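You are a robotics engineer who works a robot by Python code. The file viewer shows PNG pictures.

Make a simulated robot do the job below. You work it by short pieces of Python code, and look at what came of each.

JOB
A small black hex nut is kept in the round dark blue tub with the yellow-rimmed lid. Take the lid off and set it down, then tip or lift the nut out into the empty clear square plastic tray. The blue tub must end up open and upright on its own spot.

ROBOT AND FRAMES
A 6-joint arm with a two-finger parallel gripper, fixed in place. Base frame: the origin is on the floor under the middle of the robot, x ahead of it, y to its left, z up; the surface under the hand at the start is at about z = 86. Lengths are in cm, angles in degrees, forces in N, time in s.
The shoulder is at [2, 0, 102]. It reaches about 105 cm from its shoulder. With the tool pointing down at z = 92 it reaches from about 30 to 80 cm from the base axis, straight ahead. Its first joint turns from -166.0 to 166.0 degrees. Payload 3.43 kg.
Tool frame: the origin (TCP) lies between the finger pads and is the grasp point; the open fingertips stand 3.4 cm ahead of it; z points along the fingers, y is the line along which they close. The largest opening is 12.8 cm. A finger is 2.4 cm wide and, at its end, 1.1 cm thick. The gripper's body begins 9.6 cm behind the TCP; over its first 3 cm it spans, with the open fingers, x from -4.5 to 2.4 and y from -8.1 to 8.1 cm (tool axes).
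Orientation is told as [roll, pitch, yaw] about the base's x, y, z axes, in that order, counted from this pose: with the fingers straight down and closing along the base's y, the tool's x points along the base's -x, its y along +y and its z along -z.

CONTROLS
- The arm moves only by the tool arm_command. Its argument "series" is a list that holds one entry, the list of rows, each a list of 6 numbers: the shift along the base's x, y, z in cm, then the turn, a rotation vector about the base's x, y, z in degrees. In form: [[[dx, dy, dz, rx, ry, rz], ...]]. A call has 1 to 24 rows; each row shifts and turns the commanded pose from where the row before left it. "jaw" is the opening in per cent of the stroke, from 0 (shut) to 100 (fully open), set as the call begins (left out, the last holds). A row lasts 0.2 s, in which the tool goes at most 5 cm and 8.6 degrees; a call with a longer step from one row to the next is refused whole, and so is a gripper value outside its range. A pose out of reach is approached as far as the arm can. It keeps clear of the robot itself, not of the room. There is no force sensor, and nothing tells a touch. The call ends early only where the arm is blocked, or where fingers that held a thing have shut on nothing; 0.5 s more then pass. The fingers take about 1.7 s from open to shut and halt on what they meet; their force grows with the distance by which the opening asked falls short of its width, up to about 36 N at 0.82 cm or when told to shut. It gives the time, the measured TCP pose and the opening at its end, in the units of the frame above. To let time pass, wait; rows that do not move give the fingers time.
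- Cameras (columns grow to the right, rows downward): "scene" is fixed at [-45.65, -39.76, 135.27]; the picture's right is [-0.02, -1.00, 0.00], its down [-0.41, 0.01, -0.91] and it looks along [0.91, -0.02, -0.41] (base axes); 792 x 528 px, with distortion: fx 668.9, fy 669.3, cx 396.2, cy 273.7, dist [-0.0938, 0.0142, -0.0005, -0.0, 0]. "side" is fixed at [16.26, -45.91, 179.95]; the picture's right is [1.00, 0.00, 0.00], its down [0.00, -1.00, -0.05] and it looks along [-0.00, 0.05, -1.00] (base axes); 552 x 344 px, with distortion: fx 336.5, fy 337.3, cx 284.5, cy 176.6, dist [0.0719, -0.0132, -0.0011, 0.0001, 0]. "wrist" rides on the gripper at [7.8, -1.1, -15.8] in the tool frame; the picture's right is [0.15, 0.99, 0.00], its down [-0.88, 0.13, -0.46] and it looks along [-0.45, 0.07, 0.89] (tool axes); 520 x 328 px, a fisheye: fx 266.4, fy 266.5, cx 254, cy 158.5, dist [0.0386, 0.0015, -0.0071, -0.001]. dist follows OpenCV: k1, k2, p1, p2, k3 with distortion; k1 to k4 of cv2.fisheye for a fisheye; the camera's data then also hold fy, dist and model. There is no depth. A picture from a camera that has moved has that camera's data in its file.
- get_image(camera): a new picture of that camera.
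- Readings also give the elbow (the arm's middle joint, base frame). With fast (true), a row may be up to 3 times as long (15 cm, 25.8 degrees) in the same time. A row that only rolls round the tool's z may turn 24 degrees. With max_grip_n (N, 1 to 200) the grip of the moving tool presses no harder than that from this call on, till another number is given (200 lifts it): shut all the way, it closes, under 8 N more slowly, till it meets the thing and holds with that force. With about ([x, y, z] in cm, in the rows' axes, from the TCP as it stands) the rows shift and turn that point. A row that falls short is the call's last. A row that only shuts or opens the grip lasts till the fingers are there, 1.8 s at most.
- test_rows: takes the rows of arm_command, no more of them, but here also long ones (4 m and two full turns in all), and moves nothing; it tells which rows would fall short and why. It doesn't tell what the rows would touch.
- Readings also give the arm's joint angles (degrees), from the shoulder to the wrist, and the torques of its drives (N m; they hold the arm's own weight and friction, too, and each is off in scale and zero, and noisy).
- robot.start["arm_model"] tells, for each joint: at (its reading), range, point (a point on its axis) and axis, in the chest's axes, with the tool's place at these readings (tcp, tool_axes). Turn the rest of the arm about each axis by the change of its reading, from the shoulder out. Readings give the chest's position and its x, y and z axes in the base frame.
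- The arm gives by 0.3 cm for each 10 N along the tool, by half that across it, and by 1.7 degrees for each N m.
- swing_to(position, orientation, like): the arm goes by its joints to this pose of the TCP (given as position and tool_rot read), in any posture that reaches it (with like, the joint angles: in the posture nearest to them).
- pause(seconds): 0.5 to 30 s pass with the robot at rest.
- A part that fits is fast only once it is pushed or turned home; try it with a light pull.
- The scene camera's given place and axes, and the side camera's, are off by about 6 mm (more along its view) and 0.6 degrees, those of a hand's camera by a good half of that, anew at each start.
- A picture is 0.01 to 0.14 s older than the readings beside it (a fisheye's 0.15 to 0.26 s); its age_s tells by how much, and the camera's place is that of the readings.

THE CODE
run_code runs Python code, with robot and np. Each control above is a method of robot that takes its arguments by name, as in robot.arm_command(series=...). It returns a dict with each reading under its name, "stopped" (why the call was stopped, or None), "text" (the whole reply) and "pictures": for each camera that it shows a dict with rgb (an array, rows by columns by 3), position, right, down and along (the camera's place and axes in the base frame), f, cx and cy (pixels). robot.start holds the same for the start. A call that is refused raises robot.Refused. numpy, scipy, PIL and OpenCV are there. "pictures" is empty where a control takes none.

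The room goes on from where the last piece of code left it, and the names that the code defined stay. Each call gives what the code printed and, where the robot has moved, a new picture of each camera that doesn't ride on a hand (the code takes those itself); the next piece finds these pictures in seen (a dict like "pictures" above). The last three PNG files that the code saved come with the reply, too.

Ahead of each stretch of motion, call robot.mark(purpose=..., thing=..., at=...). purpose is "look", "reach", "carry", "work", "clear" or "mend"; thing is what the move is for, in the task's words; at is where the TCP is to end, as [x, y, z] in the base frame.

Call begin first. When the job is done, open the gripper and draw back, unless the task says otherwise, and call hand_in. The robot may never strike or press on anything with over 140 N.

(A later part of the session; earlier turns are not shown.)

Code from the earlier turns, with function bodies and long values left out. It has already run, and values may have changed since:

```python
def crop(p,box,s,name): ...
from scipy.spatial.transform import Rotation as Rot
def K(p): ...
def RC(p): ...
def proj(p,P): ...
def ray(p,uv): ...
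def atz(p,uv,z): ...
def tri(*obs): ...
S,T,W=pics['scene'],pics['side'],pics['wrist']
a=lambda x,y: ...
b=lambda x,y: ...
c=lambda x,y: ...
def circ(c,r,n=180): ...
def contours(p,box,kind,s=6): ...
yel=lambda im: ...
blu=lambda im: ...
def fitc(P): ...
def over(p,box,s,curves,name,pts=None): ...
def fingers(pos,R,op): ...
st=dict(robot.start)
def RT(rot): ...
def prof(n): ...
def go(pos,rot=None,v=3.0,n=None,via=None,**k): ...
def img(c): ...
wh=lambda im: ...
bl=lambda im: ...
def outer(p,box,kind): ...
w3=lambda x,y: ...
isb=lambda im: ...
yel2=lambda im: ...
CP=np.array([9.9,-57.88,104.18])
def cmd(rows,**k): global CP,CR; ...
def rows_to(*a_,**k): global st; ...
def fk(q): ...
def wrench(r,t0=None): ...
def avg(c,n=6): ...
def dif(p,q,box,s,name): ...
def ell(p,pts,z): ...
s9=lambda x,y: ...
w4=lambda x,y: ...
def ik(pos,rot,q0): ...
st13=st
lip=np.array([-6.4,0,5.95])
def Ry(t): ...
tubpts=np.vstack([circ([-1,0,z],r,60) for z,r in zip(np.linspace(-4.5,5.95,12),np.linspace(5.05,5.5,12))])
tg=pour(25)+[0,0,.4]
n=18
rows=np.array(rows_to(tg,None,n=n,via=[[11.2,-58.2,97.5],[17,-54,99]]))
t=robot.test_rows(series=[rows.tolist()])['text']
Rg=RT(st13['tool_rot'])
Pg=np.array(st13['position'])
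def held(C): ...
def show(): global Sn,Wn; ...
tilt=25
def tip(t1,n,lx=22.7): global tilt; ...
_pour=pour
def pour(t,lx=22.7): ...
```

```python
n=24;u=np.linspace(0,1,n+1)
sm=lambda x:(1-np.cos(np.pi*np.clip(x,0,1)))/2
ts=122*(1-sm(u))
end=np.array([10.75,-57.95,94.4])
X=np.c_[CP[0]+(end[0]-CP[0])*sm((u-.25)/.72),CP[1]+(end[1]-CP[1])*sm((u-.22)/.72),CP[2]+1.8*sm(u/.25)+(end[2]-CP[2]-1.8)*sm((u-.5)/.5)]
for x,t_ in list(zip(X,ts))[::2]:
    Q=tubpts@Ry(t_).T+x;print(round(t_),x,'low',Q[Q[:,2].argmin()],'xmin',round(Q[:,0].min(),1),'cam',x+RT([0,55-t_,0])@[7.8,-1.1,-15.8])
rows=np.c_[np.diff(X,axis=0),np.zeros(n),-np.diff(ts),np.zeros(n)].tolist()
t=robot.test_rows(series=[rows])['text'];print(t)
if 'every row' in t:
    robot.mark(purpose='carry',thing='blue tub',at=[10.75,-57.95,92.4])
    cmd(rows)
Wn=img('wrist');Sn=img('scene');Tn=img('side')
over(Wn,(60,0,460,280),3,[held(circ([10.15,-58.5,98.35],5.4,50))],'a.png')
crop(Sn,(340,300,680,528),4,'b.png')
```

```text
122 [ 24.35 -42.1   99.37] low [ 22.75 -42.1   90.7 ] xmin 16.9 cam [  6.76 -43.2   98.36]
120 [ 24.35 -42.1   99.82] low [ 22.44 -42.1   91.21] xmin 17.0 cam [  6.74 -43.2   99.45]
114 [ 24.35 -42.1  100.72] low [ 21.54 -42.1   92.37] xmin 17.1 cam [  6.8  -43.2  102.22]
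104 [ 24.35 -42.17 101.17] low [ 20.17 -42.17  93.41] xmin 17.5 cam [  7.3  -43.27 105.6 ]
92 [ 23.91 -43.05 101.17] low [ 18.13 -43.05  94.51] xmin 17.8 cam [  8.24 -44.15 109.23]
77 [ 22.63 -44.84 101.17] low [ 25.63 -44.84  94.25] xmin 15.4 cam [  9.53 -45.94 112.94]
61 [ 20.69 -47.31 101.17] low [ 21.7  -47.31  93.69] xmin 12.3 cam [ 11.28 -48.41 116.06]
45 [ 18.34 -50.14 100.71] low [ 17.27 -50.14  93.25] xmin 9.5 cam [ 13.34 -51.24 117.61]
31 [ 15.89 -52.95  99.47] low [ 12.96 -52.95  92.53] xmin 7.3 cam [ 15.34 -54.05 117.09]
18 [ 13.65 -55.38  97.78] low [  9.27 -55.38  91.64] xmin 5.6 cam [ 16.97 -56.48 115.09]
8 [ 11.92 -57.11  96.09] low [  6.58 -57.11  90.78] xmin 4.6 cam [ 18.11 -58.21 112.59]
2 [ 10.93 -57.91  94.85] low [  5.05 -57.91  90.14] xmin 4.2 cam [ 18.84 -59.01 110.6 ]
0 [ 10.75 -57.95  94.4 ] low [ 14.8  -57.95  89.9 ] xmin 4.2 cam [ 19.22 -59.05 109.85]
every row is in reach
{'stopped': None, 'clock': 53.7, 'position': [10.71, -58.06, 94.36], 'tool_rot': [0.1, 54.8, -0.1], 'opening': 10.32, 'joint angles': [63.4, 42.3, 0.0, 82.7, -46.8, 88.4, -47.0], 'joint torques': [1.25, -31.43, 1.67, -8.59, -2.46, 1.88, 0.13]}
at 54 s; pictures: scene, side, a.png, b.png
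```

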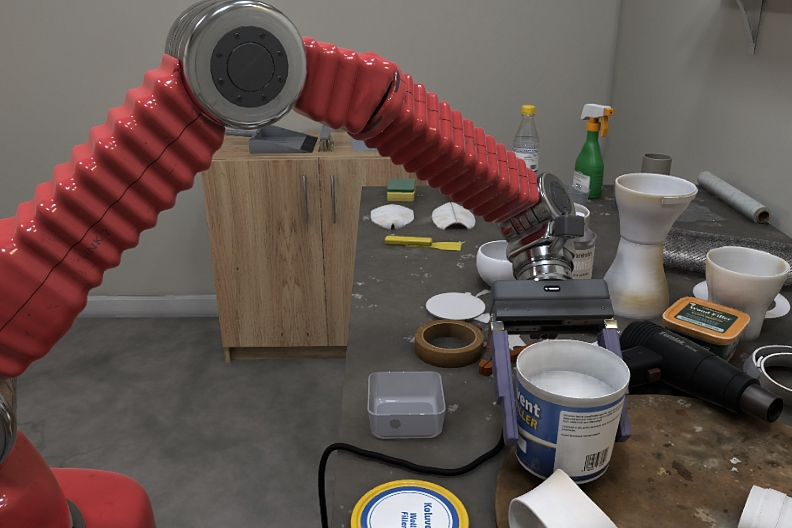

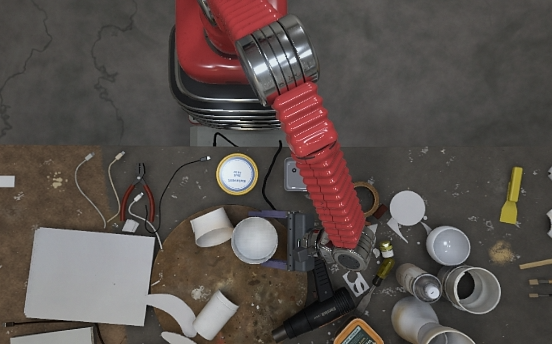

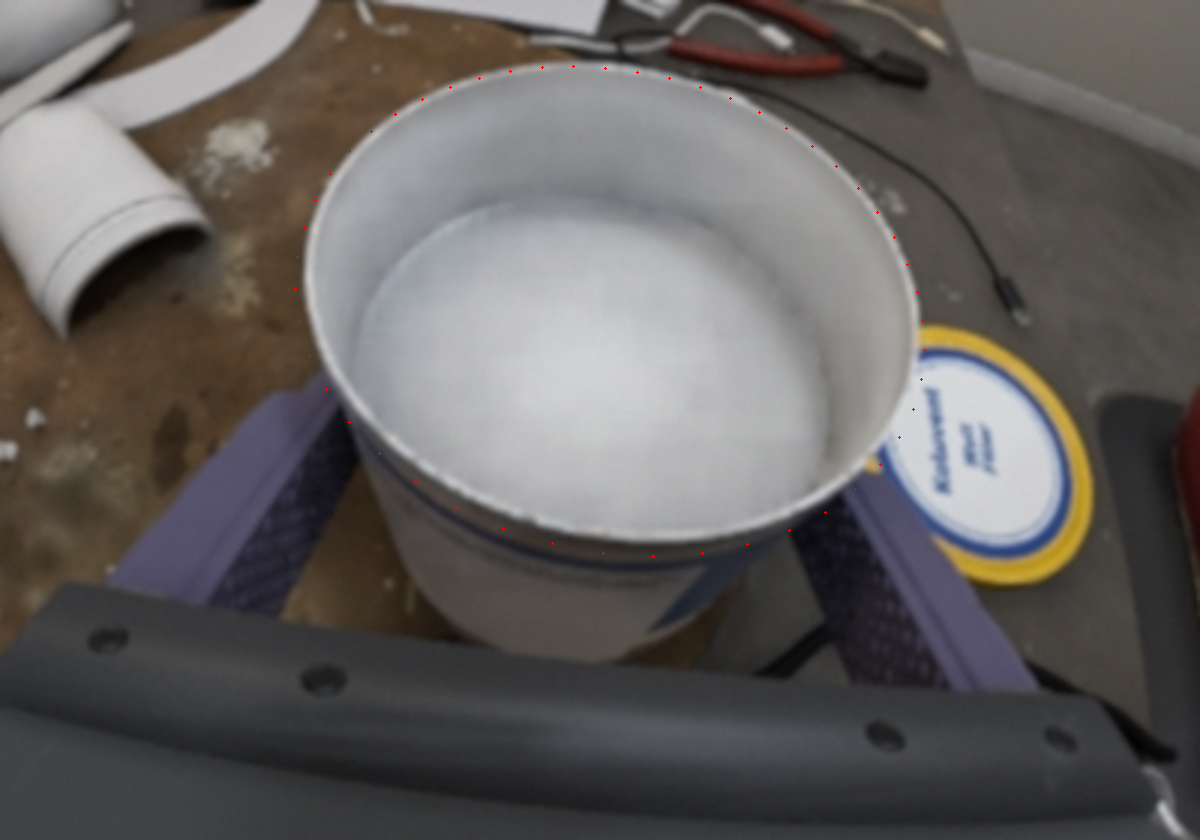

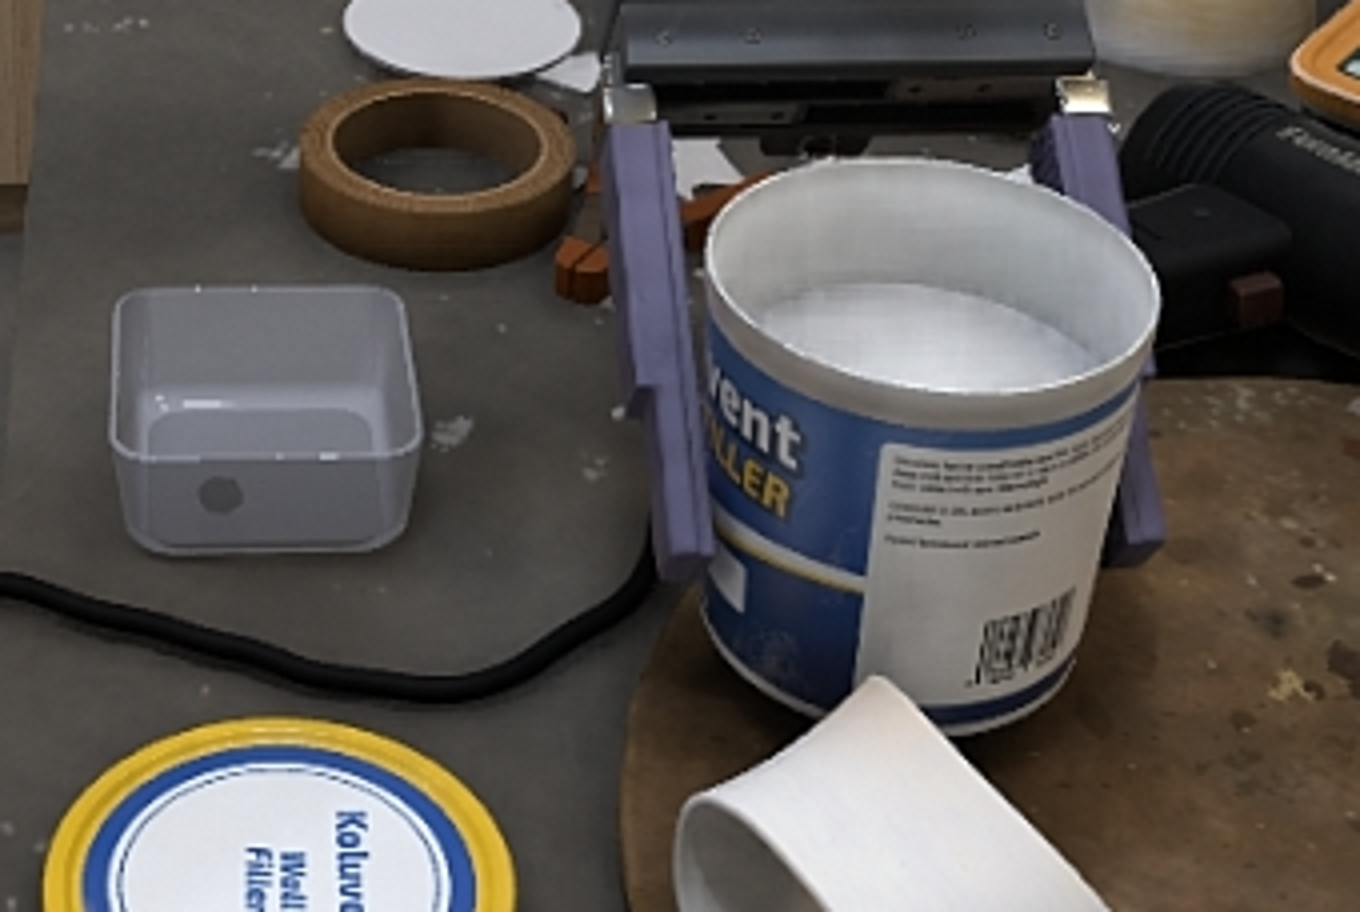

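```python
robot.mark(purpose='carry',thing='blue tub',at=[10.9,-57.9,92.45])
go([10.9,-57.9,92.45],n=5)
robot.mark(purpose='clear',thing='blue tub',at=[17,-57.9,108])
cmd([[0]*6],jaw=100)
if st['opening']>12.5:
    go([17,-57.9,108],n=10)
Wn=img('wrist');Sn=avg('scene',4);Tn=avg('side',4)
crop(Tn,(170,130,390,300),6,'a.png')
over(Sn,(340,300,680,528),4,[circ([9.85,-57.93,98.5],5.4,50)],'b.png')
dif(S,Sn,(300,90,792,528),2.5,'c.png')
```

```text
{'stopped': None, 'clock': 55.0, 'position': [10.82, -57.79, 92.61], 'tool_rot': [0.1, 54.7, -0.1], 'opening': 10.32, 'joint angles': [63.2, 43.8, 0.0, 83.0, -46.8, 87.1, -45.7], 'joint torques': [1.22, -31.77, 1.64, -7.72, -2.22, 1.73, 0.04]}
{'stopped': None, 'clock': 56.0, 'position': [10.84, -57.8, 92.63], 'tool_rot': [0.0, 54.7, -0.1], 'opening': 12.81, 'joint angles': [63.2, 43.8, 0.0, 82.9, -46.8, 87.2, -45.7], 'joint torques': [0.97, -26.98, 1.51, -6.51, -1.0, 0.74, 0.12]}
{'stopped': None, 'clock': 58.4, 'position': [16.89, -57.86, 107.98], 'tool_rot': [-0.1, 54.6, -0.1], 'opening': 12.81, 'joint angles': [58.6, 39.2, 0.0, 67.5, -45.8, 103.9, -57.3], 'joint torques': [0.87, -26.82, 1.45, -7.43, -1.23, 0.64, 0.07]}
at 58 s; pictures: scene, side, a.png, b.png, c.png
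```

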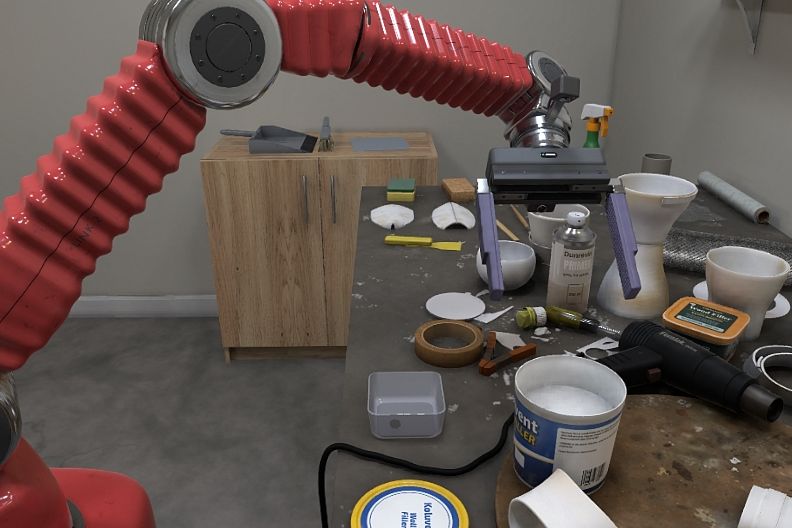

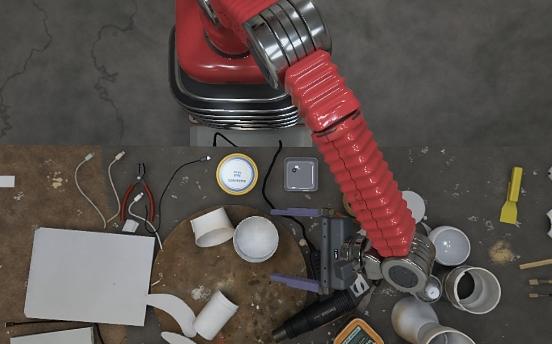

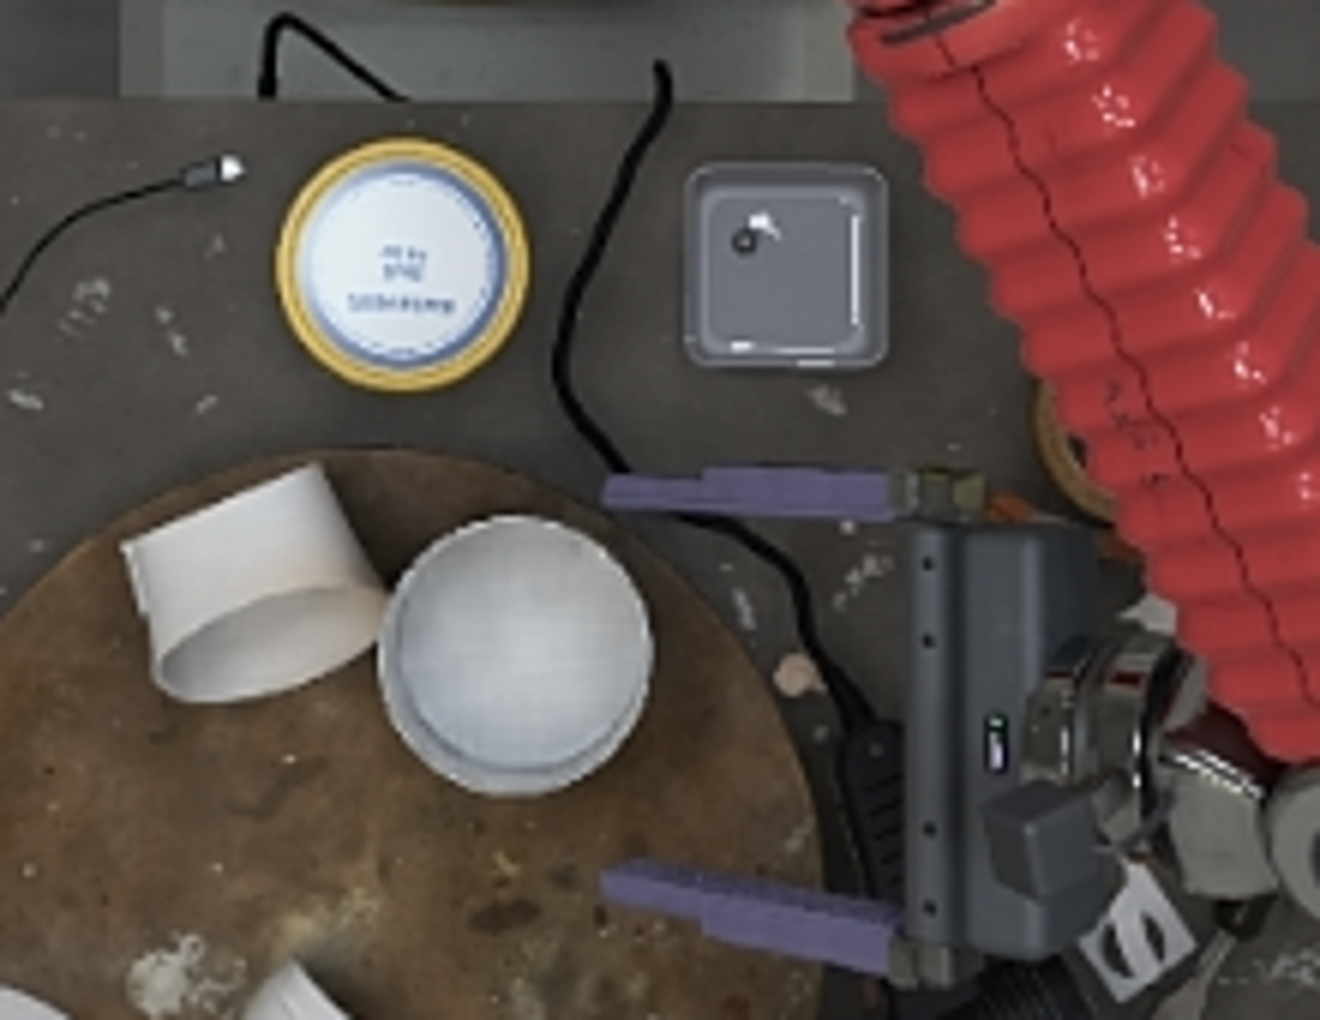

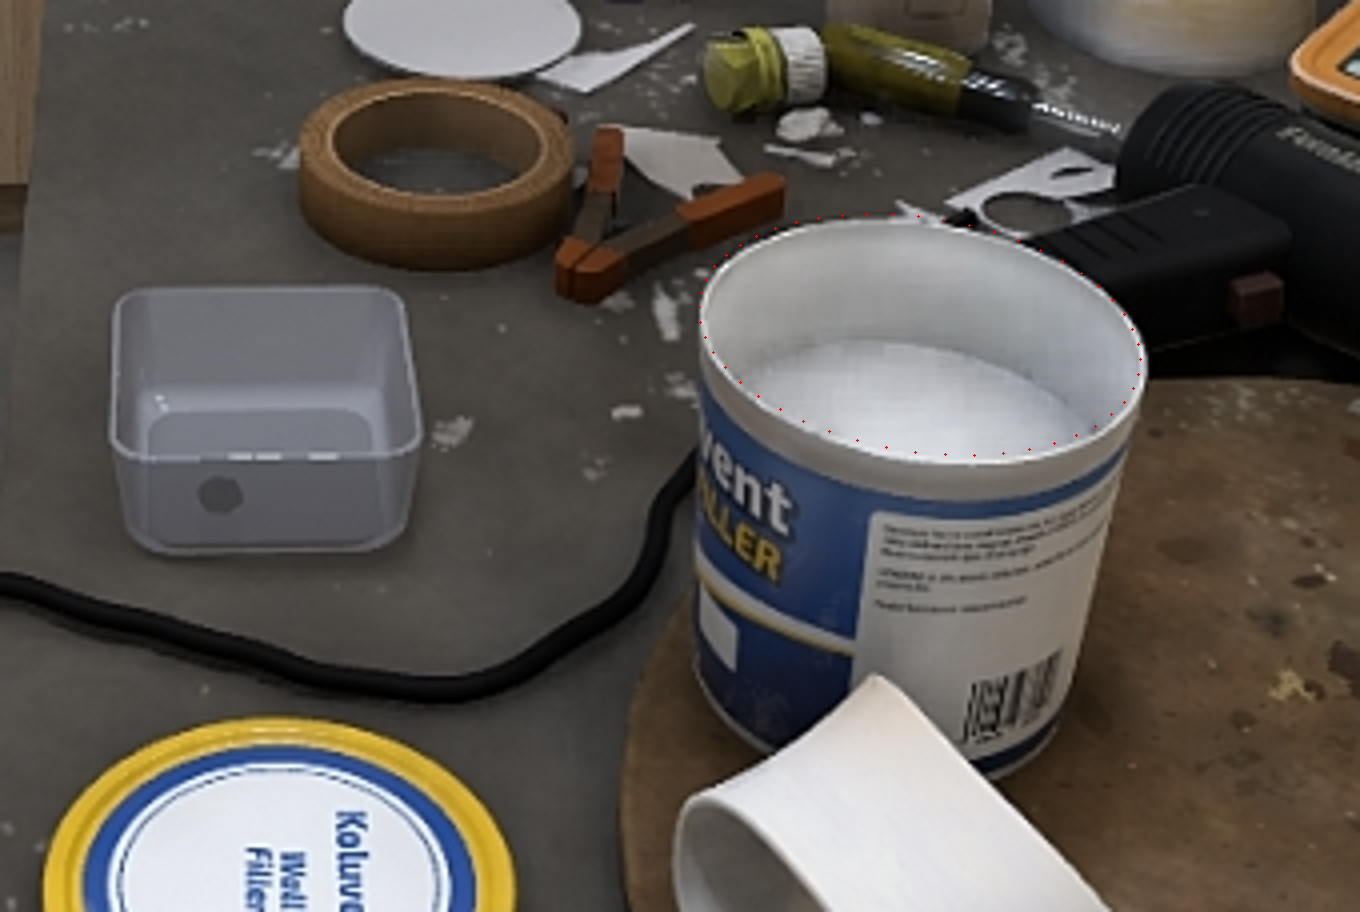

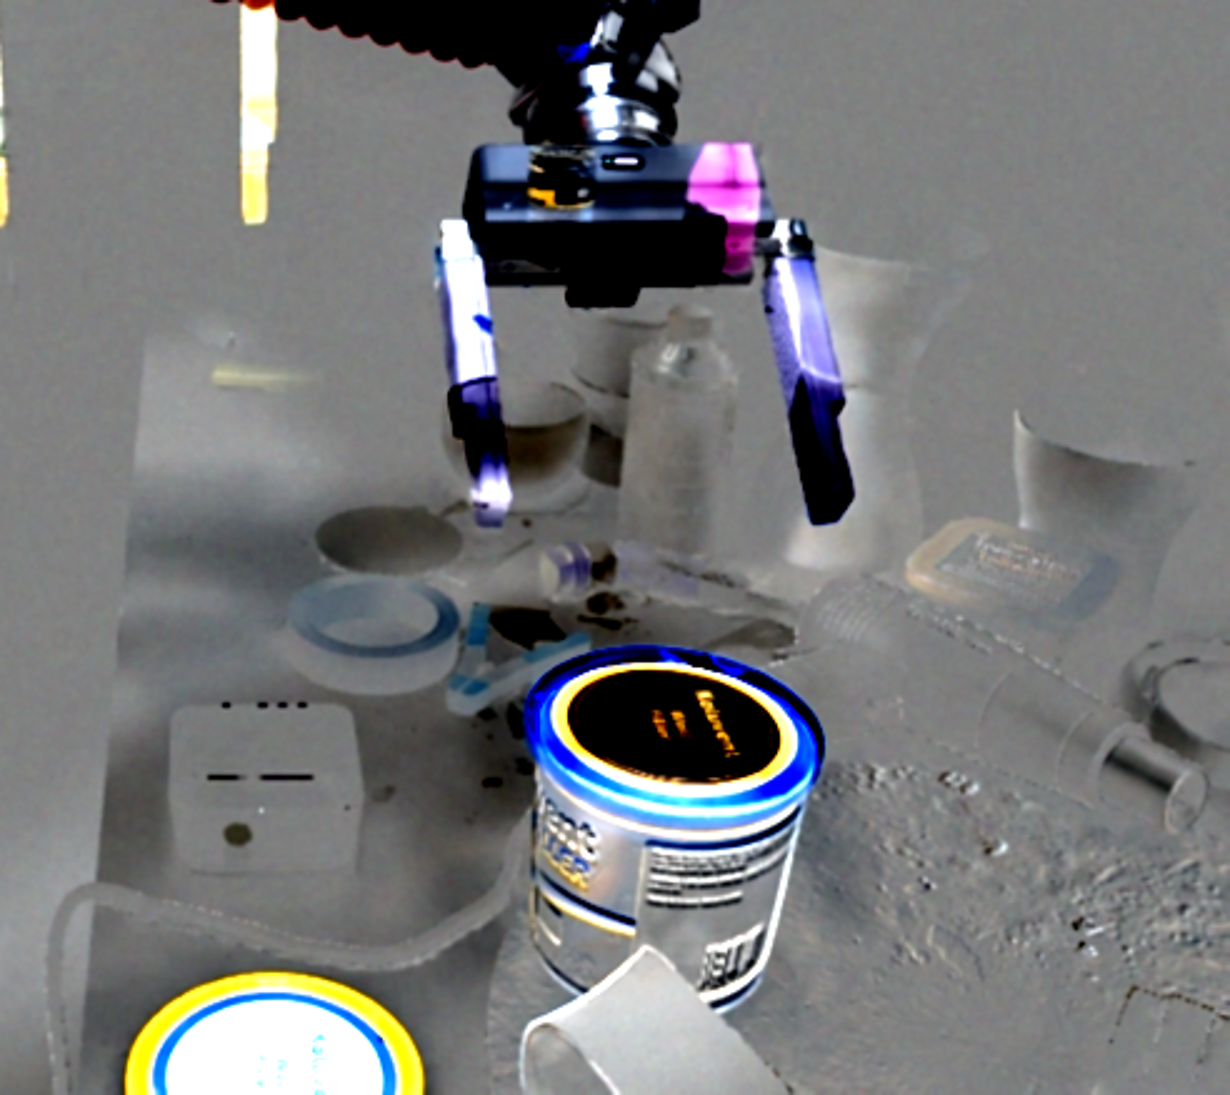

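Request:
hand_in()

```text
Handed in.
```

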